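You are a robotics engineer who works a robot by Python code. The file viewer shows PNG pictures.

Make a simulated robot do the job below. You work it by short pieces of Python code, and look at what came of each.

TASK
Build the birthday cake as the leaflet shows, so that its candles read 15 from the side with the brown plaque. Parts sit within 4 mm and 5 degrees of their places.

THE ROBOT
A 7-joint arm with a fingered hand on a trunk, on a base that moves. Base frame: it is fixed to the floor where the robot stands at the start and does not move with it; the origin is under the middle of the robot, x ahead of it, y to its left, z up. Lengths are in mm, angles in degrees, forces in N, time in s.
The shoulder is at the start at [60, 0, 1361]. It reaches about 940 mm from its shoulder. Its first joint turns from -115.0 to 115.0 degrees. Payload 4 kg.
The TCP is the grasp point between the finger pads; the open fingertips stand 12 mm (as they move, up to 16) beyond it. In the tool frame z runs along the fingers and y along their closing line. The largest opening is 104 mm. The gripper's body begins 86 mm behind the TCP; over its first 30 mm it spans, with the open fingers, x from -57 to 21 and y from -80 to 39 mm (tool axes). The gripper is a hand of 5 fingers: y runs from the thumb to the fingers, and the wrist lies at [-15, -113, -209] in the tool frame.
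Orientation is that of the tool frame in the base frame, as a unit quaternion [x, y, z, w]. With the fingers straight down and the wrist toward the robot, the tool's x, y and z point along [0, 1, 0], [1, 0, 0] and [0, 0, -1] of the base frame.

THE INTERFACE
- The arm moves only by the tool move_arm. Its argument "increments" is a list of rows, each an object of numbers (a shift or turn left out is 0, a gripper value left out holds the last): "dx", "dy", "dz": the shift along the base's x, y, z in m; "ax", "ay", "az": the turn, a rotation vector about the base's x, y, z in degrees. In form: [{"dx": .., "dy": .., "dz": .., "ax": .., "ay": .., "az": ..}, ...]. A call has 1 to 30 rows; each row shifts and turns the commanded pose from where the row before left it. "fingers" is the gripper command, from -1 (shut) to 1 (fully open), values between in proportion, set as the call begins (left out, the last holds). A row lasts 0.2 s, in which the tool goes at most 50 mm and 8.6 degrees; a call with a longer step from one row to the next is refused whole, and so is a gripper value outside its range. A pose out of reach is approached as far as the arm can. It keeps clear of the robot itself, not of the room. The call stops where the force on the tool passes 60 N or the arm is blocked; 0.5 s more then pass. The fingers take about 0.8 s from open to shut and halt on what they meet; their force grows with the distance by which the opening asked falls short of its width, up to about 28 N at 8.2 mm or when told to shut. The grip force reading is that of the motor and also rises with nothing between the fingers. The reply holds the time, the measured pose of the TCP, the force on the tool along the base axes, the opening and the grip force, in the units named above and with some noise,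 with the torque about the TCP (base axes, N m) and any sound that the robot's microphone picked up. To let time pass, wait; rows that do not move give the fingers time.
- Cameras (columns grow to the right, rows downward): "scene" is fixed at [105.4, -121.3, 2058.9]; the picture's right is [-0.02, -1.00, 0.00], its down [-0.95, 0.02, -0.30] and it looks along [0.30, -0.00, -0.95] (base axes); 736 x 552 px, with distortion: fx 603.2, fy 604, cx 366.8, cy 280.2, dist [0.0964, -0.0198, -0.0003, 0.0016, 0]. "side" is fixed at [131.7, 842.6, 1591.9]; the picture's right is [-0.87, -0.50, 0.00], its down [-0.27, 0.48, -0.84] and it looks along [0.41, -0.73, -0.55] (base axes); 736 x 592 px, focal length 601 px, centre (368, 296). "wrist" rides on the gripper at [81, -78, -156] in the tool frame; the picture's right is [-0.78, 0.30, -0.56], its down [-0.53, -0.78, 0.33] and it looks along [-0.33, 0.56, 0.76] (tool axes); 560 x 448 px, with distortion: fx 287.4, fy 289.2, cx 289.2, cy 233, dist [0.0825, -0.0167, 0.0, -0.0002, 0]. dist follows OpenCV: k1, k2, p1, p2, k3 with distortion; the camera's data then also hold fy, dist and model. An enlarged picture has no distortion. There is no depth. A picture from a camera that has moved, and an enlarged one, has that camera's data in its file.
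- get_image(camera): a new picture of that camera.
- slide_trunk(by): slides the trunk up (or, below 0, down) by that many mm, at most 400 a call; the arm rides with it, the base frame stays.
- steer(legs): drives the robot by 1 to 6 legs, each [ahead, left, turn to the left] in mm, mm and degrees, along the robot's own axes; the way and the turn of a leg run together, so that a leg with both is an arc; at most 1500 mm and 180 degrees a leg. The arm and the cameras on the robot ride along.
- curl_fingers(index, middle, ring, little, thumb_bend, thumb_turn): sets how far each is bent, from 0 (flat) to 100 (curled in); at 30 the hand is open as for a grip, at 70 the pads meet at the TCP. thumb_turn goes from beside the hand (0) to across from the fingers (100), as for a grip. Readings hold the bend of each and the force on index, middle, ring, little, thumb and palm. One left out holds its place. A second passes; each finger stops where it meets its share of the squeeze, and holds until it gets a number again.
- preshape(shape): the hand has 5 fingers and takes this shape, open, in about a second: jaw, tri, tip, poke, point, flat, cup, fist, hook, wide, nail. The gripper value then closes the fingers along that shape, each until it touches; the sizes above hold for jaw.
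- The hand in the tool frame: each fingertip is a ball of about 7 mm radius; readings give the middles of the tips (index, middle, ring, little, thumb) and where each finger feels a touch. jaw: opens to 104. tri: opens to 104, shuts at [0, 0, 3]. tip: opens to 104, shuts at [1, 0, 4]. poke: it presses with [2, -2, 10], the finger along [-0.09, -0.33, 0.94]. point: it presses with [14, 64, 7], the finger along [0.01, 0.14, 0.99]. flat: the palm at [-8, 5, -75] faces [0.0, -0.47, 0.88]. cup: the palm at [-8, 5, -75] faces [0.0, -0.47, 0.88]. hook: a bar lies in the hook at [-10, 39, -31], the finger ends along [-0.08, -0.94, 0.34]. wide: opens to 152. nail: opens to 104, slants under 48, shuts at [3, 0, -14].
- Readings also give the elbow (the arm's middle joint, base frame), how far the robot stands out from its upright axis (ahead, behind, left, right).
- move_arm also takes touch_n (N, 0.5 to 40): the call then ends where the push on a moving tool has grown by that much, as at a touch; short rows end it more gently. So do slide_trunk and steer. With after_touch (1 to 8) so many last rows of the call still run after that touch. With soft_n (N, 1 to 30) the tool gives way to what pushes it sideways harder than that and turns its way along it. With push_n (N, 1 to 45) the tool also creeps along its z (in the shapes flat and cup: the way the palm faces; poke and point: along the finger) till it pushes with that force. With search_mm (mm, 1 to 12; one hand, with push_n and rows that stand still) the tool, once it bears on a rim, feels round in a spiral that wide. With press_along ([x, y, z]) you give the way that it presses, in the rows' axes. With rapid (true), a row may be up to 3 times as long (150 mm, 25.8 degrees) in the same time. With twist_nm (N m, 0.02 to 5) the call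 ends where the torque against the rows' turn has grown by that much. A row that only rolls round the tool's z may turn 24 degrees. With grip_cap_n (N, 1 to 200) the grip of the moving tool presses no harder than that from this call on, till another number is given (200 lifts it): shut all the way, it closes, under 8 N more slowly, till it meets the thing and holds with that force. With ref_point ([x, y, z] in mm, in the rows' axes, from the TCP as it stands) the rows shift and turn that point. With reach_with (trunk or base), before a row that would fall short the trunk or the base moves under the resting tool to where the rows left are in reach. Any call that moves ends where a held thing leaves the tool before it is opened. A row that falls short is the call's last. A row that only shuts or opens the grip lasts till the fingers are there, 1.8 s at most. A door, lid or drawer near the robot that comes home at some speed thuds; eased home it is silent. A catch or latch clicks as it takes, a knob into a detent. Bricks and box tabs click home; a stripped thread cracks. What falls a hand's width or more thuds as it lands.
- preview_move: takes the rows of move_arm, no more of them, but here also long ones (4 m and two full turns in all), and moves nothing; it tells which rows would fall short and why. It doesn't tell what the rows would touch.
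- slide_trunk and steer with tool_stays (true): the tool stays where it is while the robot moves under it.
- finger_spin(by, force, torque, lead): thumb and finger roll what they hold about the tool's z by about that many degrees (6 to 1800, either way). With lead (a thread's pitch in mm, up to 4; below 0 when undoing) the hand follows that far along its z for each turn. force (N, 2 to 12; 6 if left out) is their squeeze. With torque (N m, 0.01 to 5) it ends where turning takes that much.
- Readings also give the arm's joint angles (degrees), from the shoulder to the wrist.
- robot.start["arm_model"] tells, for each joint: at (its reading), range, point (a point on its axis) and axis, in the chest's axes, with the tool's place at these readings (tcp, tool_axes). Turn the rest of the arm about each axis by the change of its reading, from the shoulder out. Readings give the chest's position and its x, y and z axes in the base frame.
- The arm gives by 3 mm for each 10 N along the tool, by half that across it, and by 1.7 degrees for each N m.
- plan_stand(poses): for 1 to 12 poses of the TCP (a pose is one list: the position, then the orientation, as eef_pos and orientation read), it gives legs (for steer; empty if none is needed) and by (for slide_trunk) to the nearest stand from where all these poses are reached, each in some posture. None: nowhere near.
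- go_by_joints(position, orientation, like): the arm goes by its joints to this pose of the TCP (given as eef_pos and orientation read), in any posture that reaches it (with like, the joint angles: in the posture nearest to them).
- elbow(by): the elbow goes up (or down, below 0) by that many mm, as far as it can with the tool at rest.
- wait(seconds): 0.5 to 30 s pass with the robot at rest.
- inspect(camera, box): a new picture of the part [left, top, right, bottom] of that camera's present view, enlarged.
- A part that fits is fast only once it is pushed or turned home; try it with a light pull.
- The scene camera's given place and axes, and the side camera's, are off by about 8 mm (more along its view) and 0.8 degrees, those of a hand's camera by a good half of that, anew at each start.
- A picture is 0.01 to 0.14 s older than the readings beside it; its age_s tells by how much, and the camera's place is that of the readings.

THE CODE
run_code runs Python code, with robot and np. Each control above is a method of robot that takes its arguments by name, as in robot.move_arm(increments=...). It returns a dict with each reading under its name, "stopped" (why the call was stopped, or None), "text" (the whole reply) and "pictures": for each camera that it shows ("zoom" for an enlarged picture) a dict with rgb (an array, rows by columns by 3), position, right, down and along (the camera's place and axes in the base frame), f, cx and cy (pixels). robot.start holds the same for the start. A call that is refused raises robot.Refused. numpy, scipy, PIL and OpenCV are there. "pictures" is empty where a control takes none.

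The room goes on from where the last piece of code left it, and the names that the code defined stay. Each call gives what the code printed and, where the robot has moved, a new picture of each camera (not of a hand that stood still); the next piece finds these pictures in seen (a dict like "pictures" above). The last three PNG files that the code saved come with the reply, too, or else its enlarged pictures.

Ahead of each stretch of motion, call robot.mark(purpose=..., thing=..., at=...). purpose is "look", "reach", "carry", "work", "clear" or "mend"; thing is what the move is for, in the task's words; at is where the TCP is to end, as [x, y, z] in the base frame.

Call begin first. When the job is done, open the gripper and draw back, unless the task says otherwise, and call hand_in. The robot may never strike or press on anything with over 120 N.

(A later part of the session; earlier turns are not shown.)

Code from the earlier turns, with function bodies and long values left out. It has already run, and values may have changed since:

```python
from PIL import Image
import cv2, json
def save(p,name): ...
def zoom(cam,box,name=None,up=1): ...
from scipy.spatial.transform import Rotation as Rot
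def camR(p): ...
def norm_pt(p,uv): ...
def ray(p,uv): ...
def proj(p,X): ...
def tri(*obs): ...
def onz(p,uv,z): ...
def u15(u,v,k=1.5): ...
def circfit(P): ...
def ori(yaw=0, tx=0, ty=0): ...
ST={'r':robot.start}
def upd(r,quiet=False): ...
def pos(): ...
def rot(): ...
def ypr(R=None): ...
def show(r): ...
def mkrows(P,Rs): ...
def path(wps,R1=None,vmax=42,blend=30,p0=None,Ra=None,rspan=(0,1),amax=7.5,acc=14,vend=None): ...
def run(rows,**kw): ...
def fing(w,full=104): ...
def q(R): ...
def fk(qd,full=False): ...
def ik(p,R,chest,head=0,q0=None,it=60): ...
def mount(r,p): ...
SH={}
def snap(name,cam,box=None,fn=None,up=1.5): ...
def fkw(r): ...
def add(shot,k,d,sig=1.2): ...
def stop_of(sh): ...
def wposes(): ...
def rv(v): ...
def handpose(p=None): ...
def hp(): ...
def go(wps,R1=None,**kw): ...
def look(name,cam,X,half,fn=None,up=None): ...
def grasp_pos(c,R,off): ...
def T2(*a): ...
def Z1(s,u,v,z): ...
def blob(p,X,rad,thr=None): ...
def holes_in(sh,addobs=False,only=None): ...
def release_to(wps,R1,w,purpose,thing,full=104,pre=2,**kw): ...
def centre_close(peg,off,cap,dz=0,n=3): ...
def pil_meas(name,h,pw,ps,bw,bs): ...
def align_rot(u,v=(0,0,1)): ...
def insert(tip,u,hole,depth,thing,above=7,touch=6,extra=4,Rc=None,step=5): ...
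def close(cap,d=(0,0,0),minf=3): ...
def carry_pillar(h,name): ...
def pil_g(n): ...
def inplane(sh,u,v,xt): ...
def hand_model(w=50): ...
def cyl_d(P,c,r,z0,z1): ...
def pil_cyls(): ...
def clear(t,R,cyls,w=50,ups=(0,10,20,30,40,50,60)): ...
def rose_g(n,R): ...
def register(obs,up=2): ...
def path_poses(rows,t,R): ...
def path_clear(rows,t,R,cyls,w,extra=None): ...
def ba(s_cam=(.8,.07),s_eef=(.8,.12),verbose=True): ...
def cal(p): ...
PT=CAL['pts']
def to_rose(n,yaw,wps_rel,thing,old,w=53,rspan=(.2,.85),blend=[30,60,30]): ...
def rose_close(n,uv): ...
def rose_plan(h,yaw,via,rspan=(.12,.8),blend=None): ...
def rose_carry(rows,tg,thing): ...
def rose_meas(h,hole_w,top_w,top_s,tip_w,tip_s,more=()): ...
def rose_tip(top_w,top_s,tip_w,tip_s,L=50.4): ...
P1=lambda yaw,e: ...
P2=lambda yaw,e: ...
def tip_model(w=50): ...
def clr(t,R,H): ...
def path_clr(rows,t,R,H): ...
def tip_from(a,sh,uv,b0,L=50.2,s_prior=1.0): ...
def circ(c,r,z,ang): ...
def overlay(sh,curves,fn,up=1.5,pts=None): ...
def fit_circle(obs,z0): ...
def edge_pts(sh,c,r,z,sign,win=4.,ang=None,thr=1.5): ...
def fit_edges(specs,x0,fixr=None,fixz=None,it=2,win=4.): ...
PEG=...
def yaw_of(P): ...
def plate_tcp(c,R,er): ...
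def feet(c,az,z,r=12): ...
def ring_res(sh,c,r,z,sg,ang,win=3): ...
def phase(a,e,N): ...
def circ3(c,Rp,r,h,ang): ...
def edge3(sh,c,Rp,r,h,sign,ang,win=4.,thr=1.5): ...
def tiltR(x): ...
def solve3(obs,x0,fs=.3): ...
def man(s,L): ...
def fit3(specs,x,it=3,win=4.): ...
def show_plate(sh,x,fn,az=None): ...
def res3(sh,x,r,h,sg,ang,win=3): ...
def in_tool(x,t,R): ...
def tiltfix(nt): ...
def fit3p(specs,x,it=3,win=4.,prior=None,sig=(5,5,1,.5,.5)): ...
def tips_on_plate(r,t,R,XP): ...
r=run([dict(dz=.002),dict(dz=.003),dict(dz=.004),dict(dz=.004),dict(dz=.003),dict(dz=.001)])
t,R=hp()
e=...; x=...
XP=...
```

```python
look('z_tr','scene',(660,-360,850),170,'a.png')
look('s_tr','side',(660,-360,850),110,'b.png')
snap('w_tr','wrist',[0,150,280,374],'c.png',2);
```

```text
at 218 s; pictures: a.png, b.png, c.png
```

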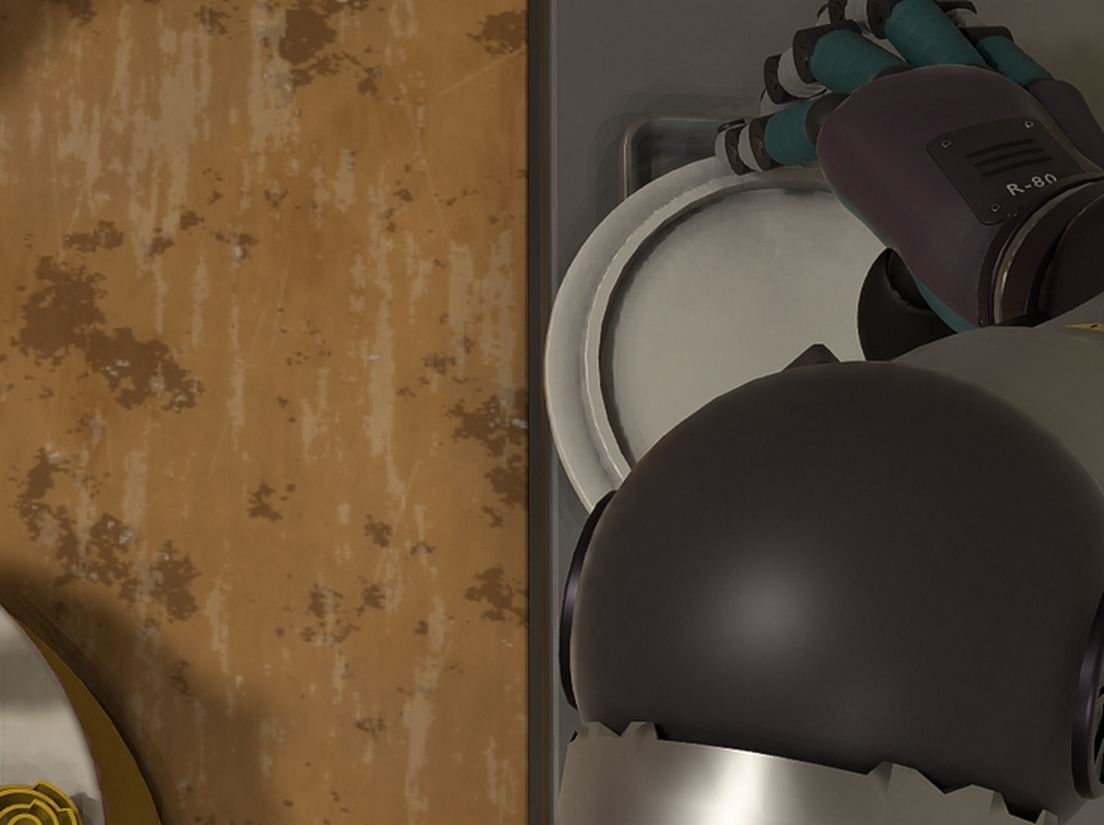

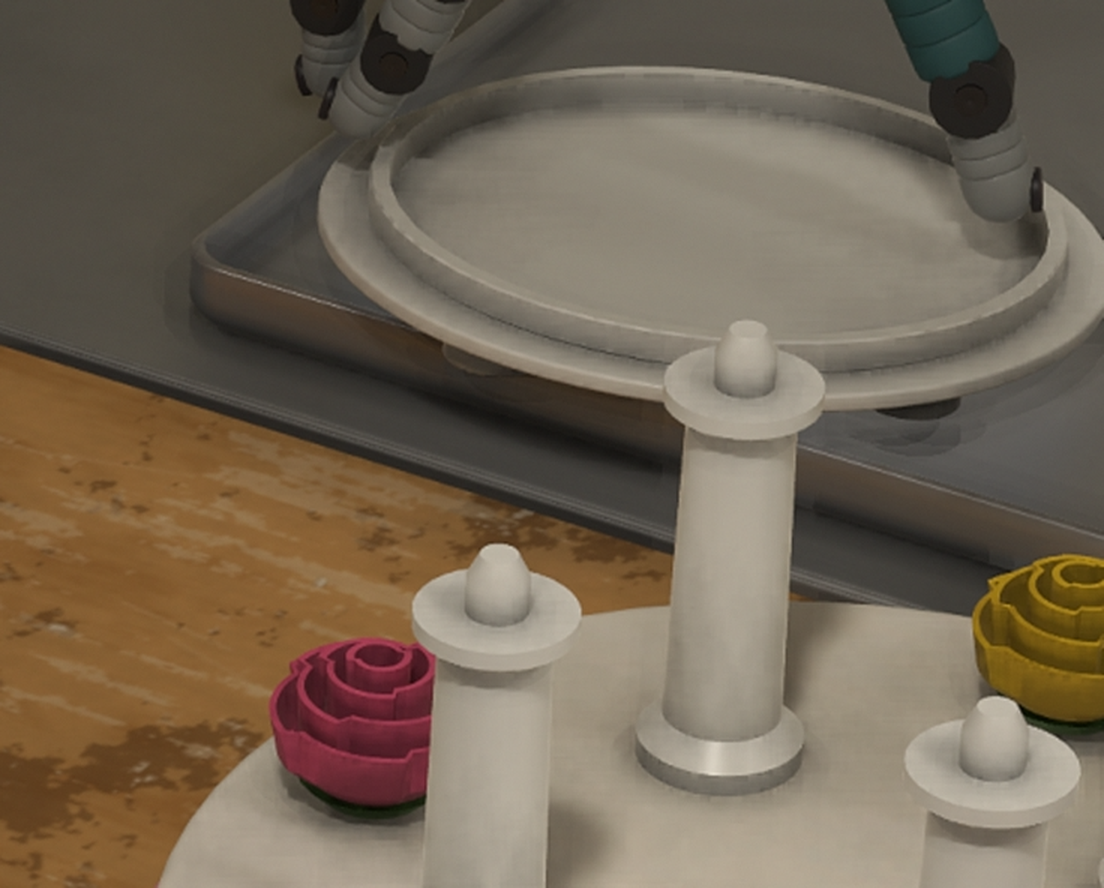

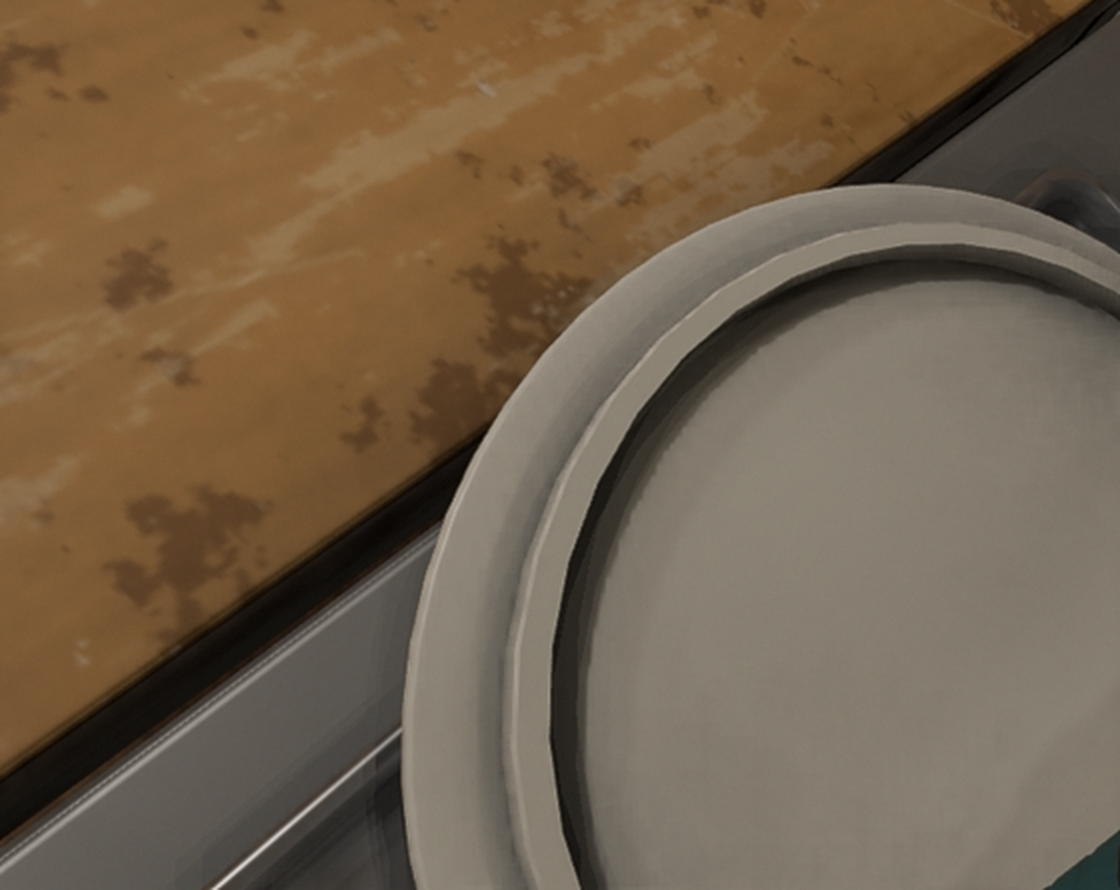

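```python
def plane_of(sh,L):
    p=cal(SH[sh]);R_=[ray(p,q_) for q_ in man(sh,L)];n=np.cross(R_[0][1],R_[1][1]);n/=np.linalg.norm(n);return n,n@R_[0][0]
def line_at(obs,x):
    A_=[];b=[]
    for s,L in obs:
        n,d=plane_of(s,L);A_.append(n[1:]);b.append(d-n[0]*x)
    return np.r_[x,np.linalg.lstsq(np.array(A_),np.array(b),rcond=None)[0]]
for x in (580,650,720):
    print('rim top',line_at([('s_tr',[(230,275),(1100,533)]),('w_tr',[(215,886),(400,730)])],x),
      'side table',line_at([('s_tr',[(0,328),(660,528)]),('z_tr',[(553,30),(556,700)])],x),
      'wood',line_at([('s_tr',[(0,345),(660,552)]),('z_tr',[(526,30),(528,800)])],x))
print('rim by scene',Z1('z_tr',621,170,856),Z1('z_tr',631,170,856))
print('rim bottom',[ (lambda n,d,x:(d-n[0]*x-n[1]*(-384))/n[2])(*plane_of('s_tr',[(230,330),(660,458)]),x) for x in (650,720)])
print(T2(('s_tr',0,0),('z_tr',0,0)) if 0 else '')
print(list(PT.keys()))
```

```text
rim top [ 580.   -374.41  856.44] side table [ 580.   -355.62  840.06] wood [ 580.   -347.13  839.64]
rim top [ 650.   -379.21  855.82] side table [ 650.   -360.    839.54] wood [ 650.   -351.37  839.84]
rim top [ 720.   -384.02  855.21] side table [ 720.   -364.39  839.03] wood [ 720.   -355.62  840.05]
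rim by scene [ 741.58 -383.81  856.  ] [ 741.54 -386.92  856.  ]
rim bottom [np.float64(840.1919325613461), np.float64(842.4109549091438)]

['F', 'FL', 'FR', 'L', 'N', 'NL', 'NR', 'R', 'cFL', 'cFR', 'cNL', 'cNR', 'kFL', 'kNL', 'kNR', 'pf1', 'pf2', 'pf3', 'pf4', 'pt1', 'pt2', 'pt3', 'pt4', 'ro1', 'ro2', 'ro3', 'ro4', 'w1', 'w5']
at 218 s; pictures: none, as the robot has not moved
```

```python
def prev(poses,p0=None,R0_=None):
    P=[pos() if p0 is None else p0]+[np.array(p,float) for p,R in poses];Rs=[rot() if R0_ is None else R0_]+[R for p,R in poses]
    r=robot.preview_move(increments=mkrows(np.array(P),Rs));print(r['text']);return r
def ed(az): return np.array([np.cos(np.radians(az)),np.sin(np.radians(az)),0])
G1=np.array([647.5,-374.5,869.]);R1=ori(103,tx=60)
H1=G1+ed(103)*45+[0,0,8]
prev([(pos()+[-10,40,60],ori(40,tx=15)),(H1+[0,5,40],ori(95,tx=52)),(H1,R1),(G1,R1),(G1+[0,0,40],ori(103,tx=92)),(G1+[-10,20,190],ori(103,tx=92)),((506,-41.6,1055),ori(78,tx=92)),((506,-41.6,1020),ori(78,tx=92))])
prev([(pos()+[-10,40,60],ori(40,tx=15)),(H1+[0,5,40],ori(95,tx=52)),(H1,R1),(G1,R1),(G1+[0,0,40],ori(103,tx=92)),(G1+[-10,20,190],ori(103,tx=92)),((435,-87.8,1055),ori(168,tx=92)),((435,-87.8,1020),ori(168,tx=92))])
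ch=np.array(ST['r']['chest position']);q_=np.array(ST['r']['joint angles'])
for p,R in [(pos()+[-10,40,60],ori(40,tx=15)),(H1+[0,5,40],ori(95,tx=52)),(G1,R1),(G1+[0,0,40],ori(103,tx=92)),(G1+[-10,20,190],ori(103,tx=92)),((506,-41.6,1055),ori(78,tx=92)),((506,-41.6,1020),ori(78,tx=100))]:
    q_,e=ik(p,R,ch,0,q_);print(q_.round(0),e.round(1),(fk(q_,True)[2][[3,5]]+ch).round(0).tolist())
```

```text
every row is in reach
fingertips at the last pose, as now bent (base frame): [[498.0, -42.0, 958.0], [516.0, -47.0, 949.0], [536.0, -33.0, 935.0], [558.0, -16.0, 940.0], [502.0, -35.0, 1091.0]]
every row is in reach
fingertips at the last pose, as now bent (base frame): [[436.0, -95.0, 958.0], [441.0, -77.0, 949.0], [427.0, -57.0, 935.0], [410.0, -35.0, 940.0], [429.0, -91.0, 1091.0]]
[   5.   72.  -34.   58. -116.  -58.   88.] 0.0 [[395.0, -256.0, 1351.0], [632.0, -443.0, 1175.0]]
[ -23.   77.  -45.   65. -142.  -51.   68.] 0.0 [[378.0, -97.0, 1320.0], [644.0, -230.0, 1135.0]]
[ -21.   85.  -46.   63. -144.  -41.   63.] 0.0 [[388.0, -104.0, 1274.0], [634.0, -250.0, 1072.0]]
[ -38.  103.  -68.   62. -153.  -44.   91.] 0.0 [[332.0, -20.0, 1165.0], [614.0, -164.0, 1015.0]]
[ -45.   86.  -71.   75. -156.  -46.   80.] 0.0 [[310.0, 17.0, 1267.0], [604.0, -144.0, 1165.0]]
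[ -60.   90.  -71.   47. -152. -103.  117.] 0.0 [[236.0, 75.0, 1243.0], [565.0, 164.0, 1161.0]]
[ -57.   97.  -71.   37. -154. -109.  121.] 0.0 [[254.0, 61.0, 1199.0], [568.0, 176.0, 1095.0]]
at 218 s; pictures: scene, wrist, side
```

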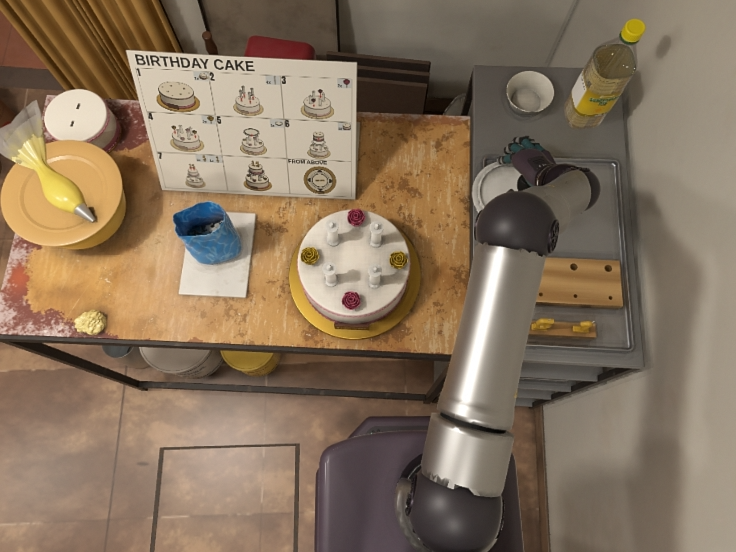

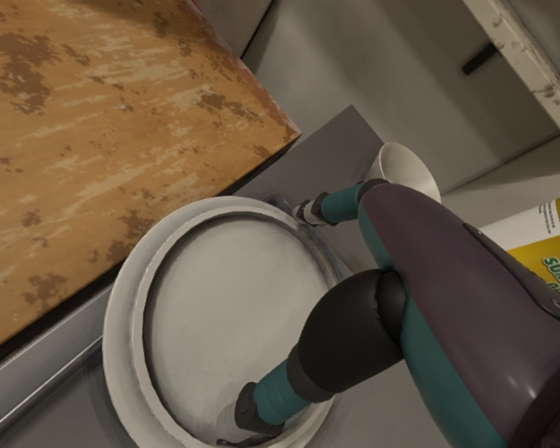

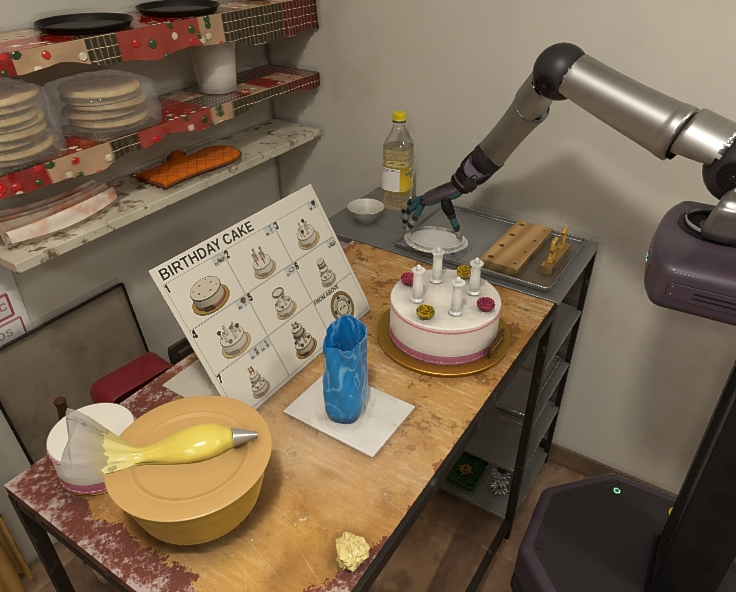

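```python
def tool_pt(sh,wsh,u,v,xt):
    t,R=handpose(SH[wsh]);o,d=ray(cal(SH[sh]),man(sh,[(u,v)])[0]);o=R.inv().apply(o-t);d=R.inv().apply(d)
    return (o+d*(xt-o[0])/d[0]).round(1)
for nm,a in dict(iPIP=(568,217,17),iDIP=(550,352,16),itip=(596,428,8.5),mPIP=(590,125,-3),mDIP=(660,292,-9),mtip=(672,392,-9),tIP=(857,548,9),ttip=(800,585,0)).items(): print('w27',nm,tool_pt('s_pl2','w_pl2',*a))
for nm,a in dict(iPIP=(710,412,17),iDIP=(620,508,16),itip=(600,600,8.5),mtip=(685,635,-9)).items(): print('w27 wrist',nm,tool_pt('w_pl2','w_pl2',*a))
for nm,a in dict(iMCP=(800,277,14),iPIP=(785,497,17),iDIP=(773,607,16),itip=(778,668,9),mPIP=(763,432,-5),tIP=(862,640,9)).items(): print('w0',nm,tool_pt('s_pl3','w_pl3',*a))
look('s_x','side',pos()+[0,0,40],100,'a.png')
im=[cv2.resize(SH[k]['rgb'],None,fx=1.5,fy=1.5,interpolation=cv2.INTER_CUBIC)[:,450:1104] for k in ('s_pl2','s_pl3')]
im=np.hstack(im).astype(float);Image.fromarray((255*(im/im.max())**.6).astype(np.uint8)).save('a.png')
```

```text
w27 iPIP [ 17.   36.9 -32.2]
w27 iDIP [16.  30.5 -7.4]
w27 itip [ 8.5 21.3  4.9]
w27 mPIP [ -3.   52.  -31.3]
w27 mDIP [-9.  31.  -9.9]
w27 mtip [-9.  21.2  4.1]
w27 tIP [  9.  -31.3 -16.2]
w27 ttip [  0.  -20.1   6.7]
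w27 wrist iPIP [ 17.   38.6 -30. ]
w27 wrist iDIP [16.  29.6 -8.5]
w27 wrist itip [ 8.5 19.9  3. ]
w27 wrist mtip [-9.  23.2  3.2]
w0 iMCP [ 14.   29.7 -82.1]
w0 iPIP [ 17.   10.8 -40. ]
w0 iDIP [ 16.    3.6 -15.2]
w0 itip [9.  0.7 2.6]
w0 mPIP [ -5.   34.7 -28.7]
w0 tIP [  9.  -14.3 -18.8]
at 218 s; pictures: a.png
```

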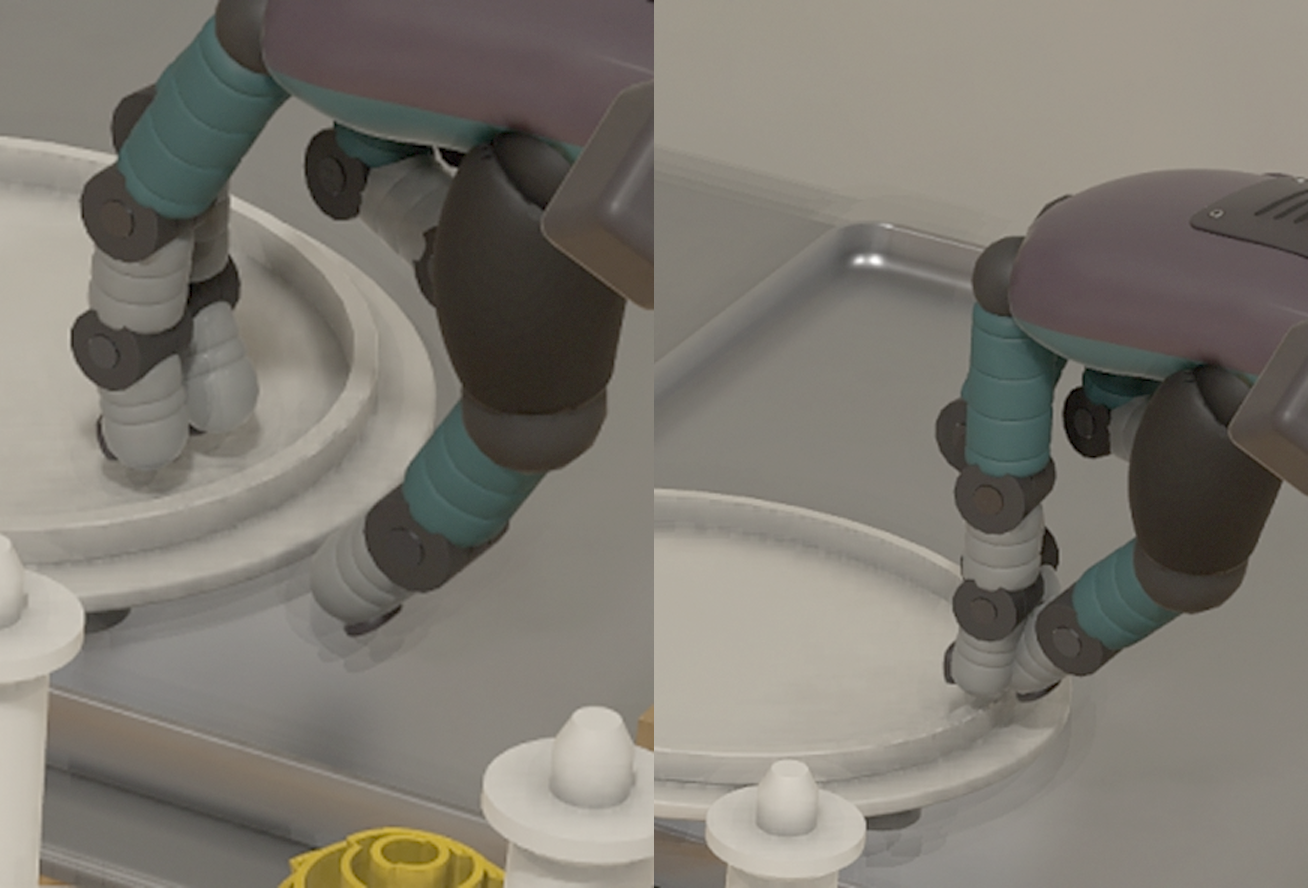

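```python
RP=tiltR(XP[3:]);AZG=102
Rg=RP*ori(AZG,tx=90-26.5);print('delta',np.degrees(np.arcsin(-Rg.apply([0,0,1])[2])))
fb=np.array([0,16.5,4.3])
Bt=XP[:3]+RP.apply(ed(AZG)*67.5+[0,0,-18.4]);G1=Bt-Rg.apply(fb);print(Bt,G1)
H1=G1+ed(AZG)*26;H2=G1+ed(AZG)*36+[0,0,78]
def clearance(rows,t,R,q0,chest,H,verbose=False):
    """least room between arm/hand model and pillars, roses, cake, table"""
    ob=[(np.r_[PEG[k][:2],936],np.r_[PEG[k][:2],1016],13,k) for k in PEG]+[(np.r_[PT[k][:2],940],np.r_[PT[k][:2],945],19,'rose'+k) for k in 'NFLR']+[(np.array([550,190,860.]),np.array([550,190,975.]),58,'bag')]
    best={};q_=np.array(q0,float);t=np.array(t,float)
    for rw in rows:
        t=t+1000*np.array([rw.get(k,0) for k in('dx','dy','dz')]);R=Rot.from_rotvec([rw.get(k,0) for k in('ax','ay','az')],degrees=True)*R
        q_,e=ik(t,R,chest,0,q_);J=fk(q_,True)[2]+chest
        S=np.vstack([np.c_[t+R.apply(H[:,:3]),H[:,3]],[np.r_[J[5]+(J[3]-J[5])*s,52] for s in np.linspace(0,1,12)]])
        for a,b,r_,k in ob:
            u=np.clip((S[:,:3]-a)@(b-a)/((b-a)@(b-a)),0,1);d=(np.linalg.norm(S[:,:3]-a-u[:,None]*(b-a),axis=1)-S[:,3]-r_).min()
            best[k]=min(best.get(k,1e9),round(d))
        best['table']=min(best.get('table',1e9),round((S[:,2]-S[:,3]).min()-840))
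    return best,q_.round(0),J[3].round(0)
t,R=handpose()
rows=path([t+[-5,10,62],H2],Rg,p0=t,Ra=R,blend=[45],rspan=(.15,1))
print(len(rows),clearance(rows,t,R,ST['r']['joint angles'],ch,hand_model(130)))
print(robot.preview_move(increments=rows)['text'])
robot.mark(purpose='mend',thing='plate',at=list(map(float,G1)))
r=run(rows)
print(r['joint angles'],r['elbow'])
r=upd(robot.preshape(shape='tri'));print(r['fingertips'],r['bend'])
t,R=hp()
```

```text
delta 32.11299458006448
[ 647.28 -366.97  861.39] [ 647.85 -372.1   877.65]
19 ({'FL': 162, 'FR': 109, 'NL': 185, 'NR': 136, 'roseN': 221, 'roseF': 125, 'roseL': 236, 'roseR': 113, 'bag': 328, 'table': 32}, array([ -27.,   74.,  -49.,   72., -143.,  -46.,   62.]), array([ 361.,  -74., 1341.]))
every row is in reach
fingertips at the last pose, as now bent (base frame): [[627.0, -307.0, 903.0], [644.0, -299.0, 895.0], [656.0, -273.0, 895.0], [670.0, -255.0, 911.0], [639.0, -373.0, 1017.0]]
t 223.3 pos [639.7, -338.3, 955.3] rpy [-3.63 57.77 98.89] F [-0.2, 0.2, 0.1] T [0.04, 0.03, -0.01] w 119.4 gf 0.0 ff [0.0, 0.0, 0.0, 0.0, 0.0, 0.0] STOP None
    ["joints allow a turn about the tool's z of: [220.0, -130.0]"]
[-28.0, 74.0, -50.0, 72.0, -141.3, -45.9, 60.9] [355.4, -70.6, 1338.0]
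t 224.2 pos [639.7, -338.5, 955.1] rpy [-3.63 57.77 98.89] F [0.2, -1.0, -0.3] T [-0.01, 0.02, -0.02] w 97.5 gf 0.1 ff [0.0, 0.0, 0.0, 0.0, 0.0, 0.1] STOP None
[[9.4, 59.3, 3.1], [-9.2, 59.0, 4.2], [-25.2, -6.3, -49.7], [-37.9, -8.0, -54.9], [-0.3, -60.5, 1.7]] [30.0, 30.0, 92.0, 92.0, 28.0, 97.0]
   hand by camera [ 639.17 -335.34  954.12] [-3.62 57.81 98.93] minus eef [-0.53  3.16 -0.98]
at 224 s; pictures: scene, wrist, side
```

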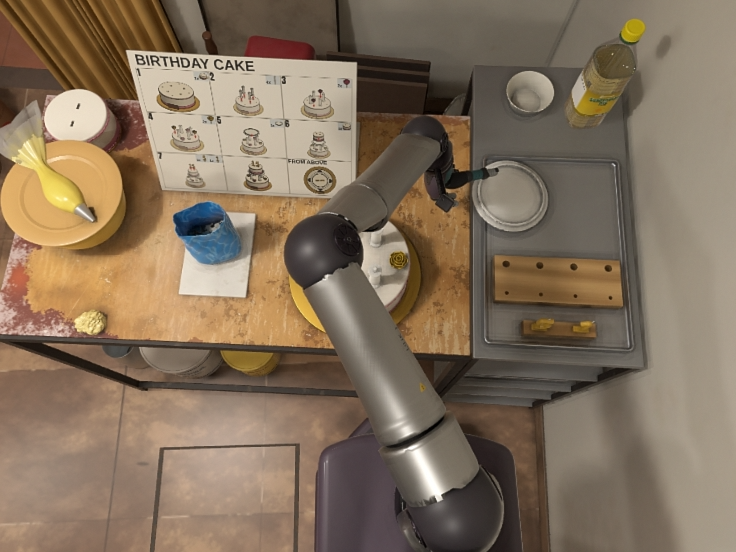

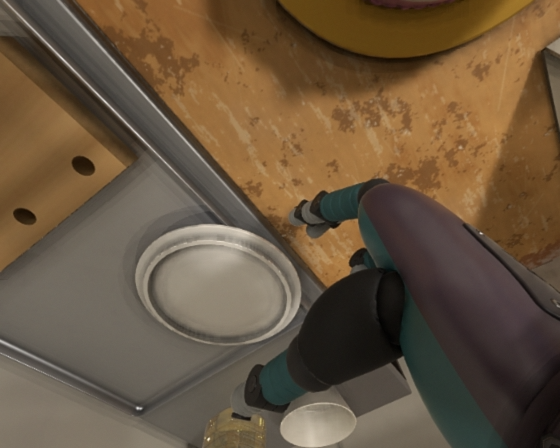

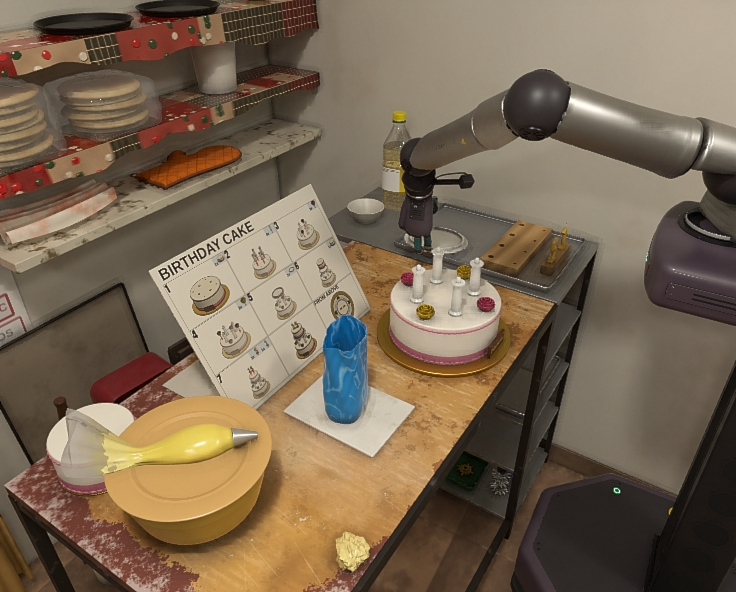

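```python
look('z_pl17','scene',XP[:3],110,'b.png')
XP=fit3p([('z_pl17',68,0,-1,100,400),('z_pl17',72,0,1,250,350),('s_pl16',68,0,-1,240,360),('s_pl16',72,0,1,265,335),('s_pl16',82,-10.3,1,60,190)],XP,win=4,sig=(5,5,2,1,1))
print(phase(*res3('z_pl17',XP,68,0,-1,np.arange(100,400,.5),3),40))
RP=tiltR(XP[3:]);Rg=RP*ori(AZG,tx=90-26.5)
Bt=XP[:3]+RP.apply(ed(AZG)*67.5+[0,0,-18.4]);G1=Bt-Rg.apply(fb);H1=G1+ed(AZG)*26+[0,0,1.5];print(Bt,G1)
r=go([H1],Rg,vmax=22,acc=7,vend=4,fingers=fing(18))
print(r['fingertips'],r['elbow'])
t,R=hp();tips_on_plate(r,t,R,XP)
look('w_pl18','wrist',t,60,'a.png')
show_plate('w_pl18',XP,'a.png')
look('s_pl18','side',t,60,'c.png')
look('z_pl18','scene',t,60,'b.png');
```

```text
[ 661.11 -434.49  873.14    5.86   -0.28] 328 0.15
(np.float64(0.088), np.float64(4.23), array([-0.17, -0.02, -0.23]), np.float64(0.027))
[ 647.15 -366.93  861.5 ] [ 647.8  -372.05  877.75]
t 230.8 pos [641.5, -349.8, 881.0] rpy [-2.57 57.68 99.85] F [0.9, -0.5, 0.0] T [0.0, -0.01, 0.0] w 17.7 gf 0.1 ff [0.0, 0.0, 0.1, 0.1, 0.0, 0.0] STOP None
    ["joints allow a turn about the tool's z of: [230.0, -80.0]"]
[[8.7, 16.0, 4.4], [-9.8, 15.9, 3.2], [-24.7, -6.9, -54.0], [-36.4, -7.9, -62.0], [-0.2, -16.5, 2.5]] [378.5, -87.3, 1288.4]
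   hand by camera [ 641.2  -347.95  879.94] [-2.63 57.65 99.88] minus eef [-0.3   1.85 -1.06]
  r 92.8 h -18.2 az 108.3
  r 93.7 h -17.6 az 96.9
  r 136.3 h 28.4 az 92.2
  r 145.2 h 32.8 az 88.1
  r 79.4 h 11.7 az 102.8
at 231 s; pictures: scene, wrist, side, a.png, c.png, b.png
```

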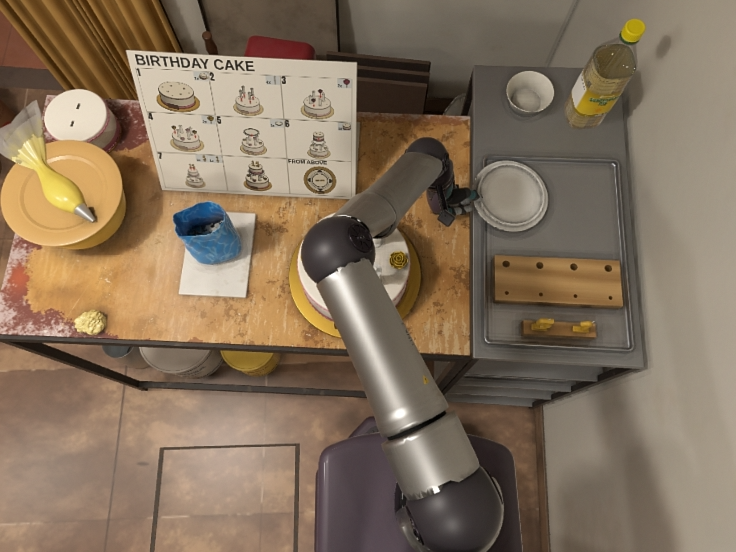

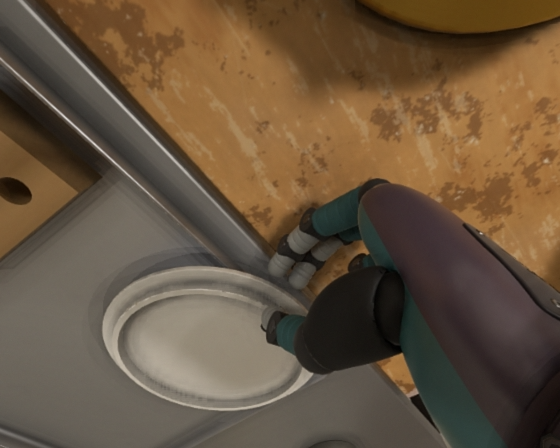

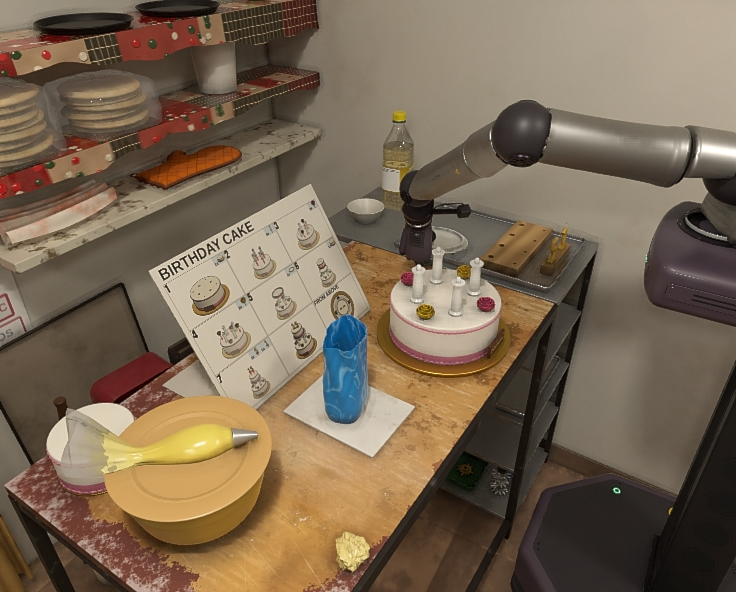

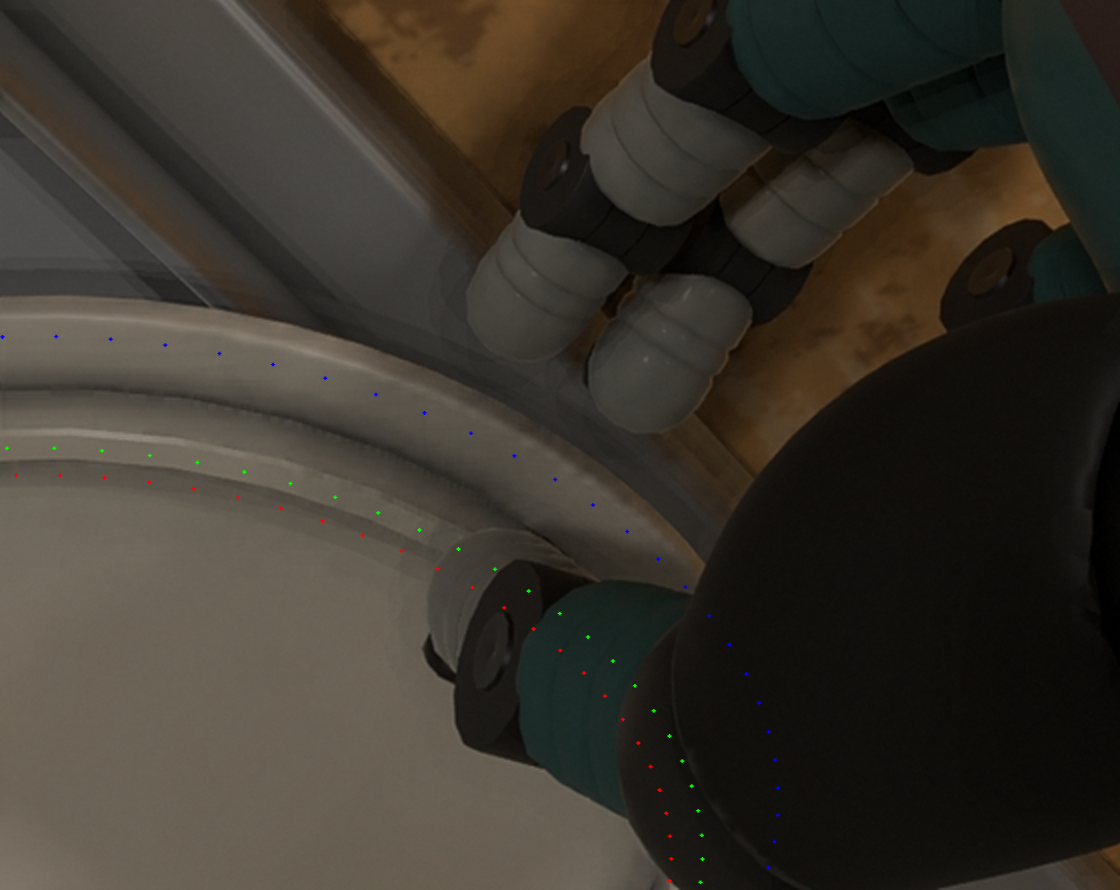

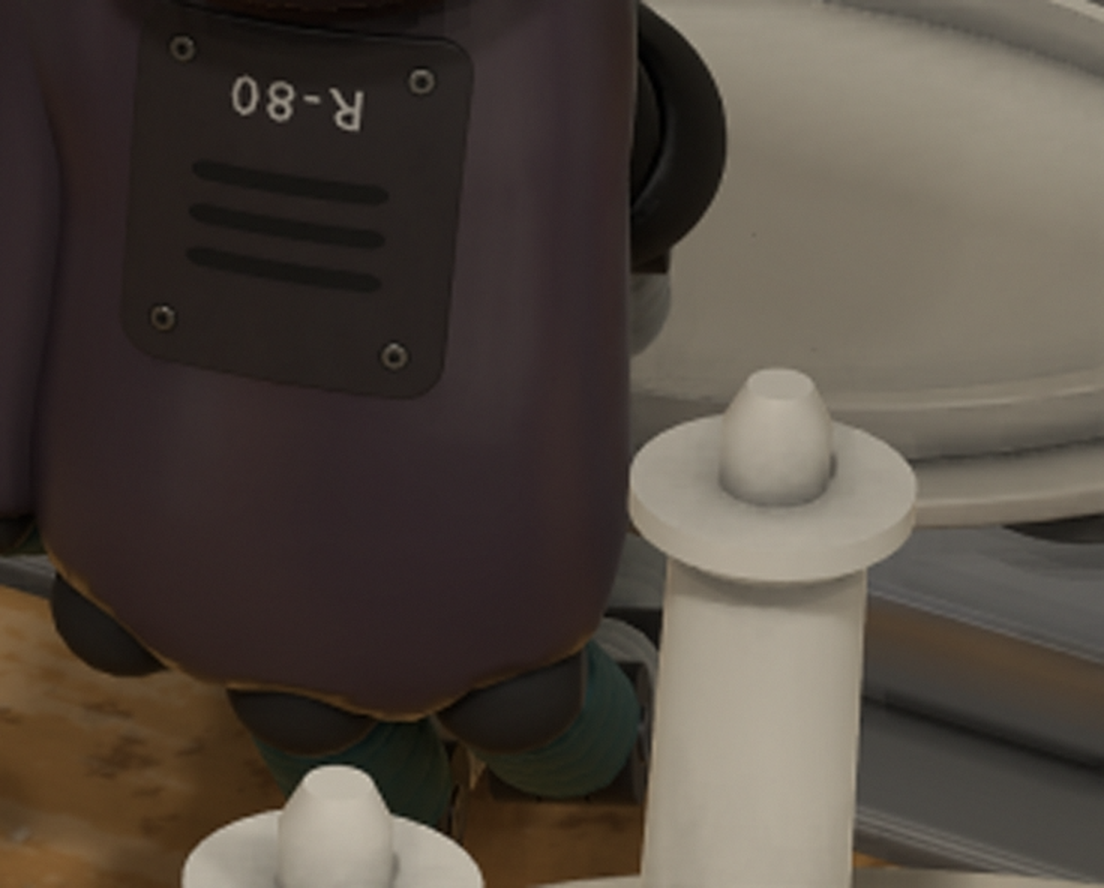

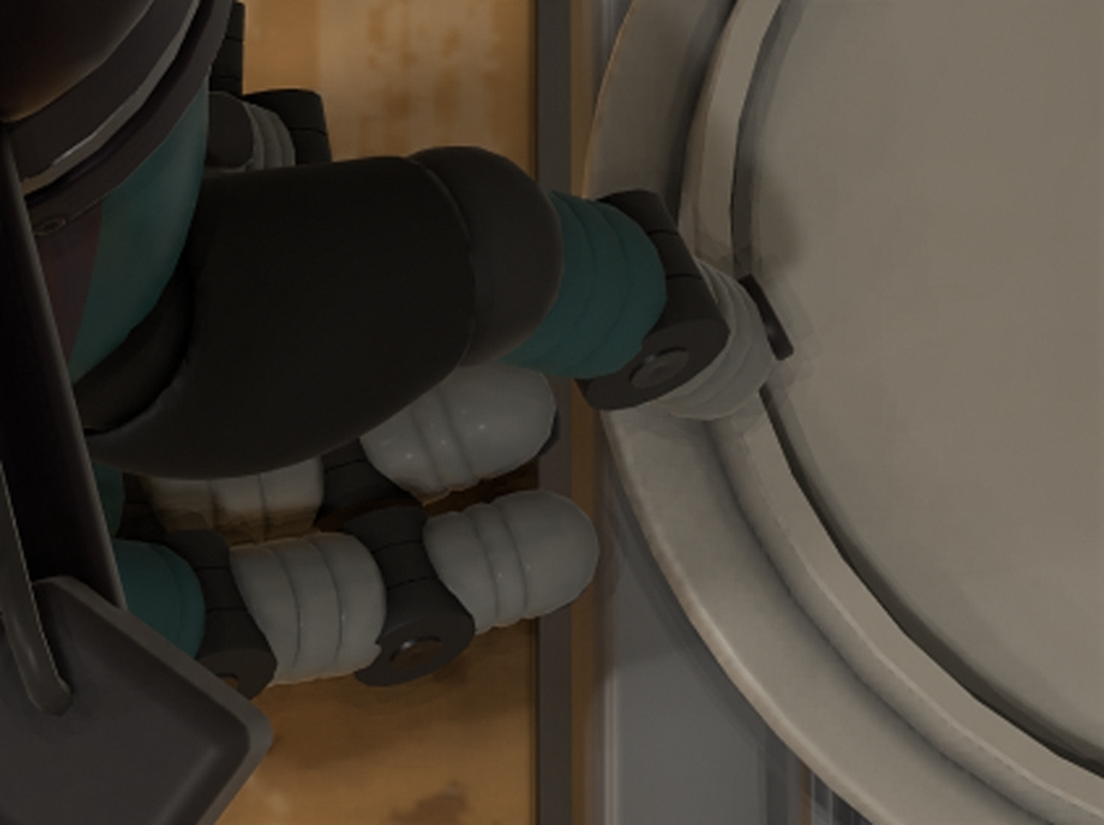

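```python
snap('w_pl19','wrist',[90,240,340,440],'a.png',2)
xw=fit3p([('w_pl19',68,0,-1,110,330),('w_pl19',72,0,1,110,200),('w_pl19',82,-6.3,1,190,290)],XP+[0,1.5,-1,0,0],win=6,sig=(9,9,9,.05,.05))
xw=fit3p([('w_pl19',68,0,-1,110,330),('w_pl19',72,0,1,110,200),('w_pl19',82,-6.3,1,190,290)],np.r_[xw[:3],XP[3:]],win=3,sig=(9,9,9,.05,.05))
show_plate('w_pl19',xw,'a.png')
sh=XP[:3]-xw[:3];print('hand shift',sh)
t,R=handpose(SH['w_pl19']);tips_on_plate(r,t+sh,R,XP)
for f,uv in zip(r['fingertips'][:2],[(543,549),(497,420)]):
    X=t+sh+R.apply(f);print(X,Z1('z_pl18',*uv,X[2]))
```

```text
[ 660.92 -433.41  871.28    5.86   -0.29] 179 0.13
[ 660.92 -433.43  871.27    5.86   -0.29] 178 0.13
hand shift [ 0.19 -1.06  1.87]
  r 91.9 h -16.3 az 108.3
  r 92.8 h -15.7 az 96.8
  r 135.4 h 30.4 az 92.1
  r 144.4 h 34.8 az 88.0
  r 78.5 h 13.6 az 102.8
[ 632.25 -346.01  865.73] [ 632.83 -347.14  865.73]
[ 650.11 -341.2   866.91] [ 647.76 -342.85  866.91]
at 231 s; pictures: a.png
```

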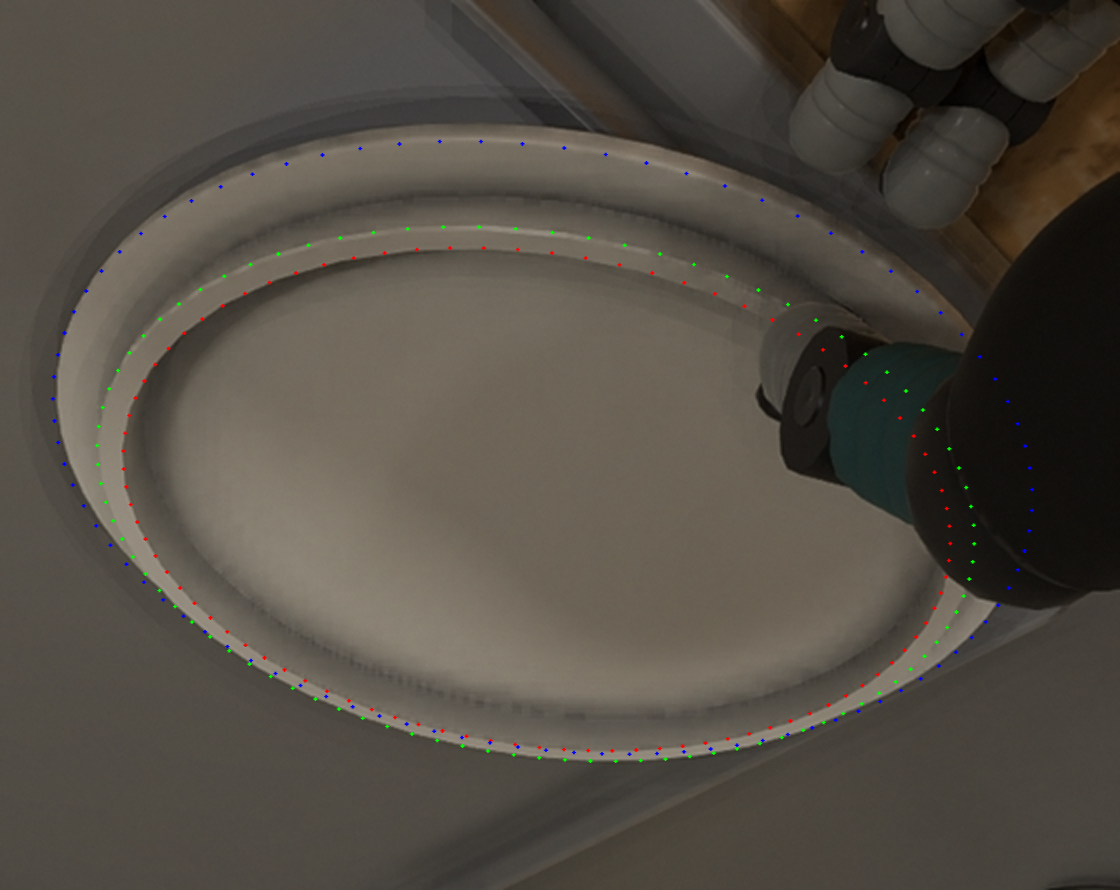

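```python
t0=t+sh+[0,-.7,0]
d=G1-t0;print(d)
P=np.array([t0,t0+d*[.08,.08,.55],t0+d*[.25,.25,.8],t0+d*[.5,.5,.9],t0+d*[.72,.72,.95],t0+d*[.9,.9,1],G1])
r=run(mkrows(P,[R]*len(P)),touch_n=4)
def plate_in_wrist(name,x0,tiltsig=.05,win=6,box=(90,230,350,438),specs=None):
    snap(name,'wrist',list(box),None,2)
    sp=specs or [(name,68,0,-1,110,330),(name,72,0,1,130,200),(name,82,-6.3,1,190,290)]
    xw=fit3p(sp,x0,win=win,sig=(9,9,9,tiltsig,tiltsig));xw=fit3p(sp,xw,win=3,sig=(9,9,9,tiltsig,tiltsig),prior=np.r_[xw[:3],x0[3:]])
    return xw
look('z_pl20','scene',XP[:3]+[0,40,0],110,'b.png');show_plate('z_pl20',XP,'b.png')
xw=plate_in_wrist('w_pl20',XP);show_plate('w_pl20',xw,'a.png')
t,R=handpose(SH['w_pl20']);tips_on_plate(r,t,R,xw);print(t,pos())
```

```text
[  6.42 -22.34  -4.05]
t 232.4 pos [649.1, -371.3, 878.1] rpy [-2.49 57.67 99.77] F [-0.6, -0.1, -0.6] T [0.0, -0.03, 0.02] w 17.6 gf 0.0 ff [0.1, 0.1, 0.0, 0.0, 0.0, 0.0] STOP None
    ["joints allow a turn about the tool's z of: [220.0, -70.0]"]
[ 662.65 -433.65  870.82    5.86   -0.29] 177 0.12
[ 662.66 -433.64  870.83    5.86   -0.29] 179 0.13
  r 70.4 h -16.6 az 108.8
  r 71.7 h -16.0 az 93.9
  r 114.7 h 30.0 az 89.4
  r 124.2 h 34.5 az 84.8
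  r 57.1 h 13.3 az 101.3
[ 649.16 -368.59  877.11] [ 649.1 -371.3  878.1]
at 232 s; pictures: scene, wrist, side, b.png, a.png
```

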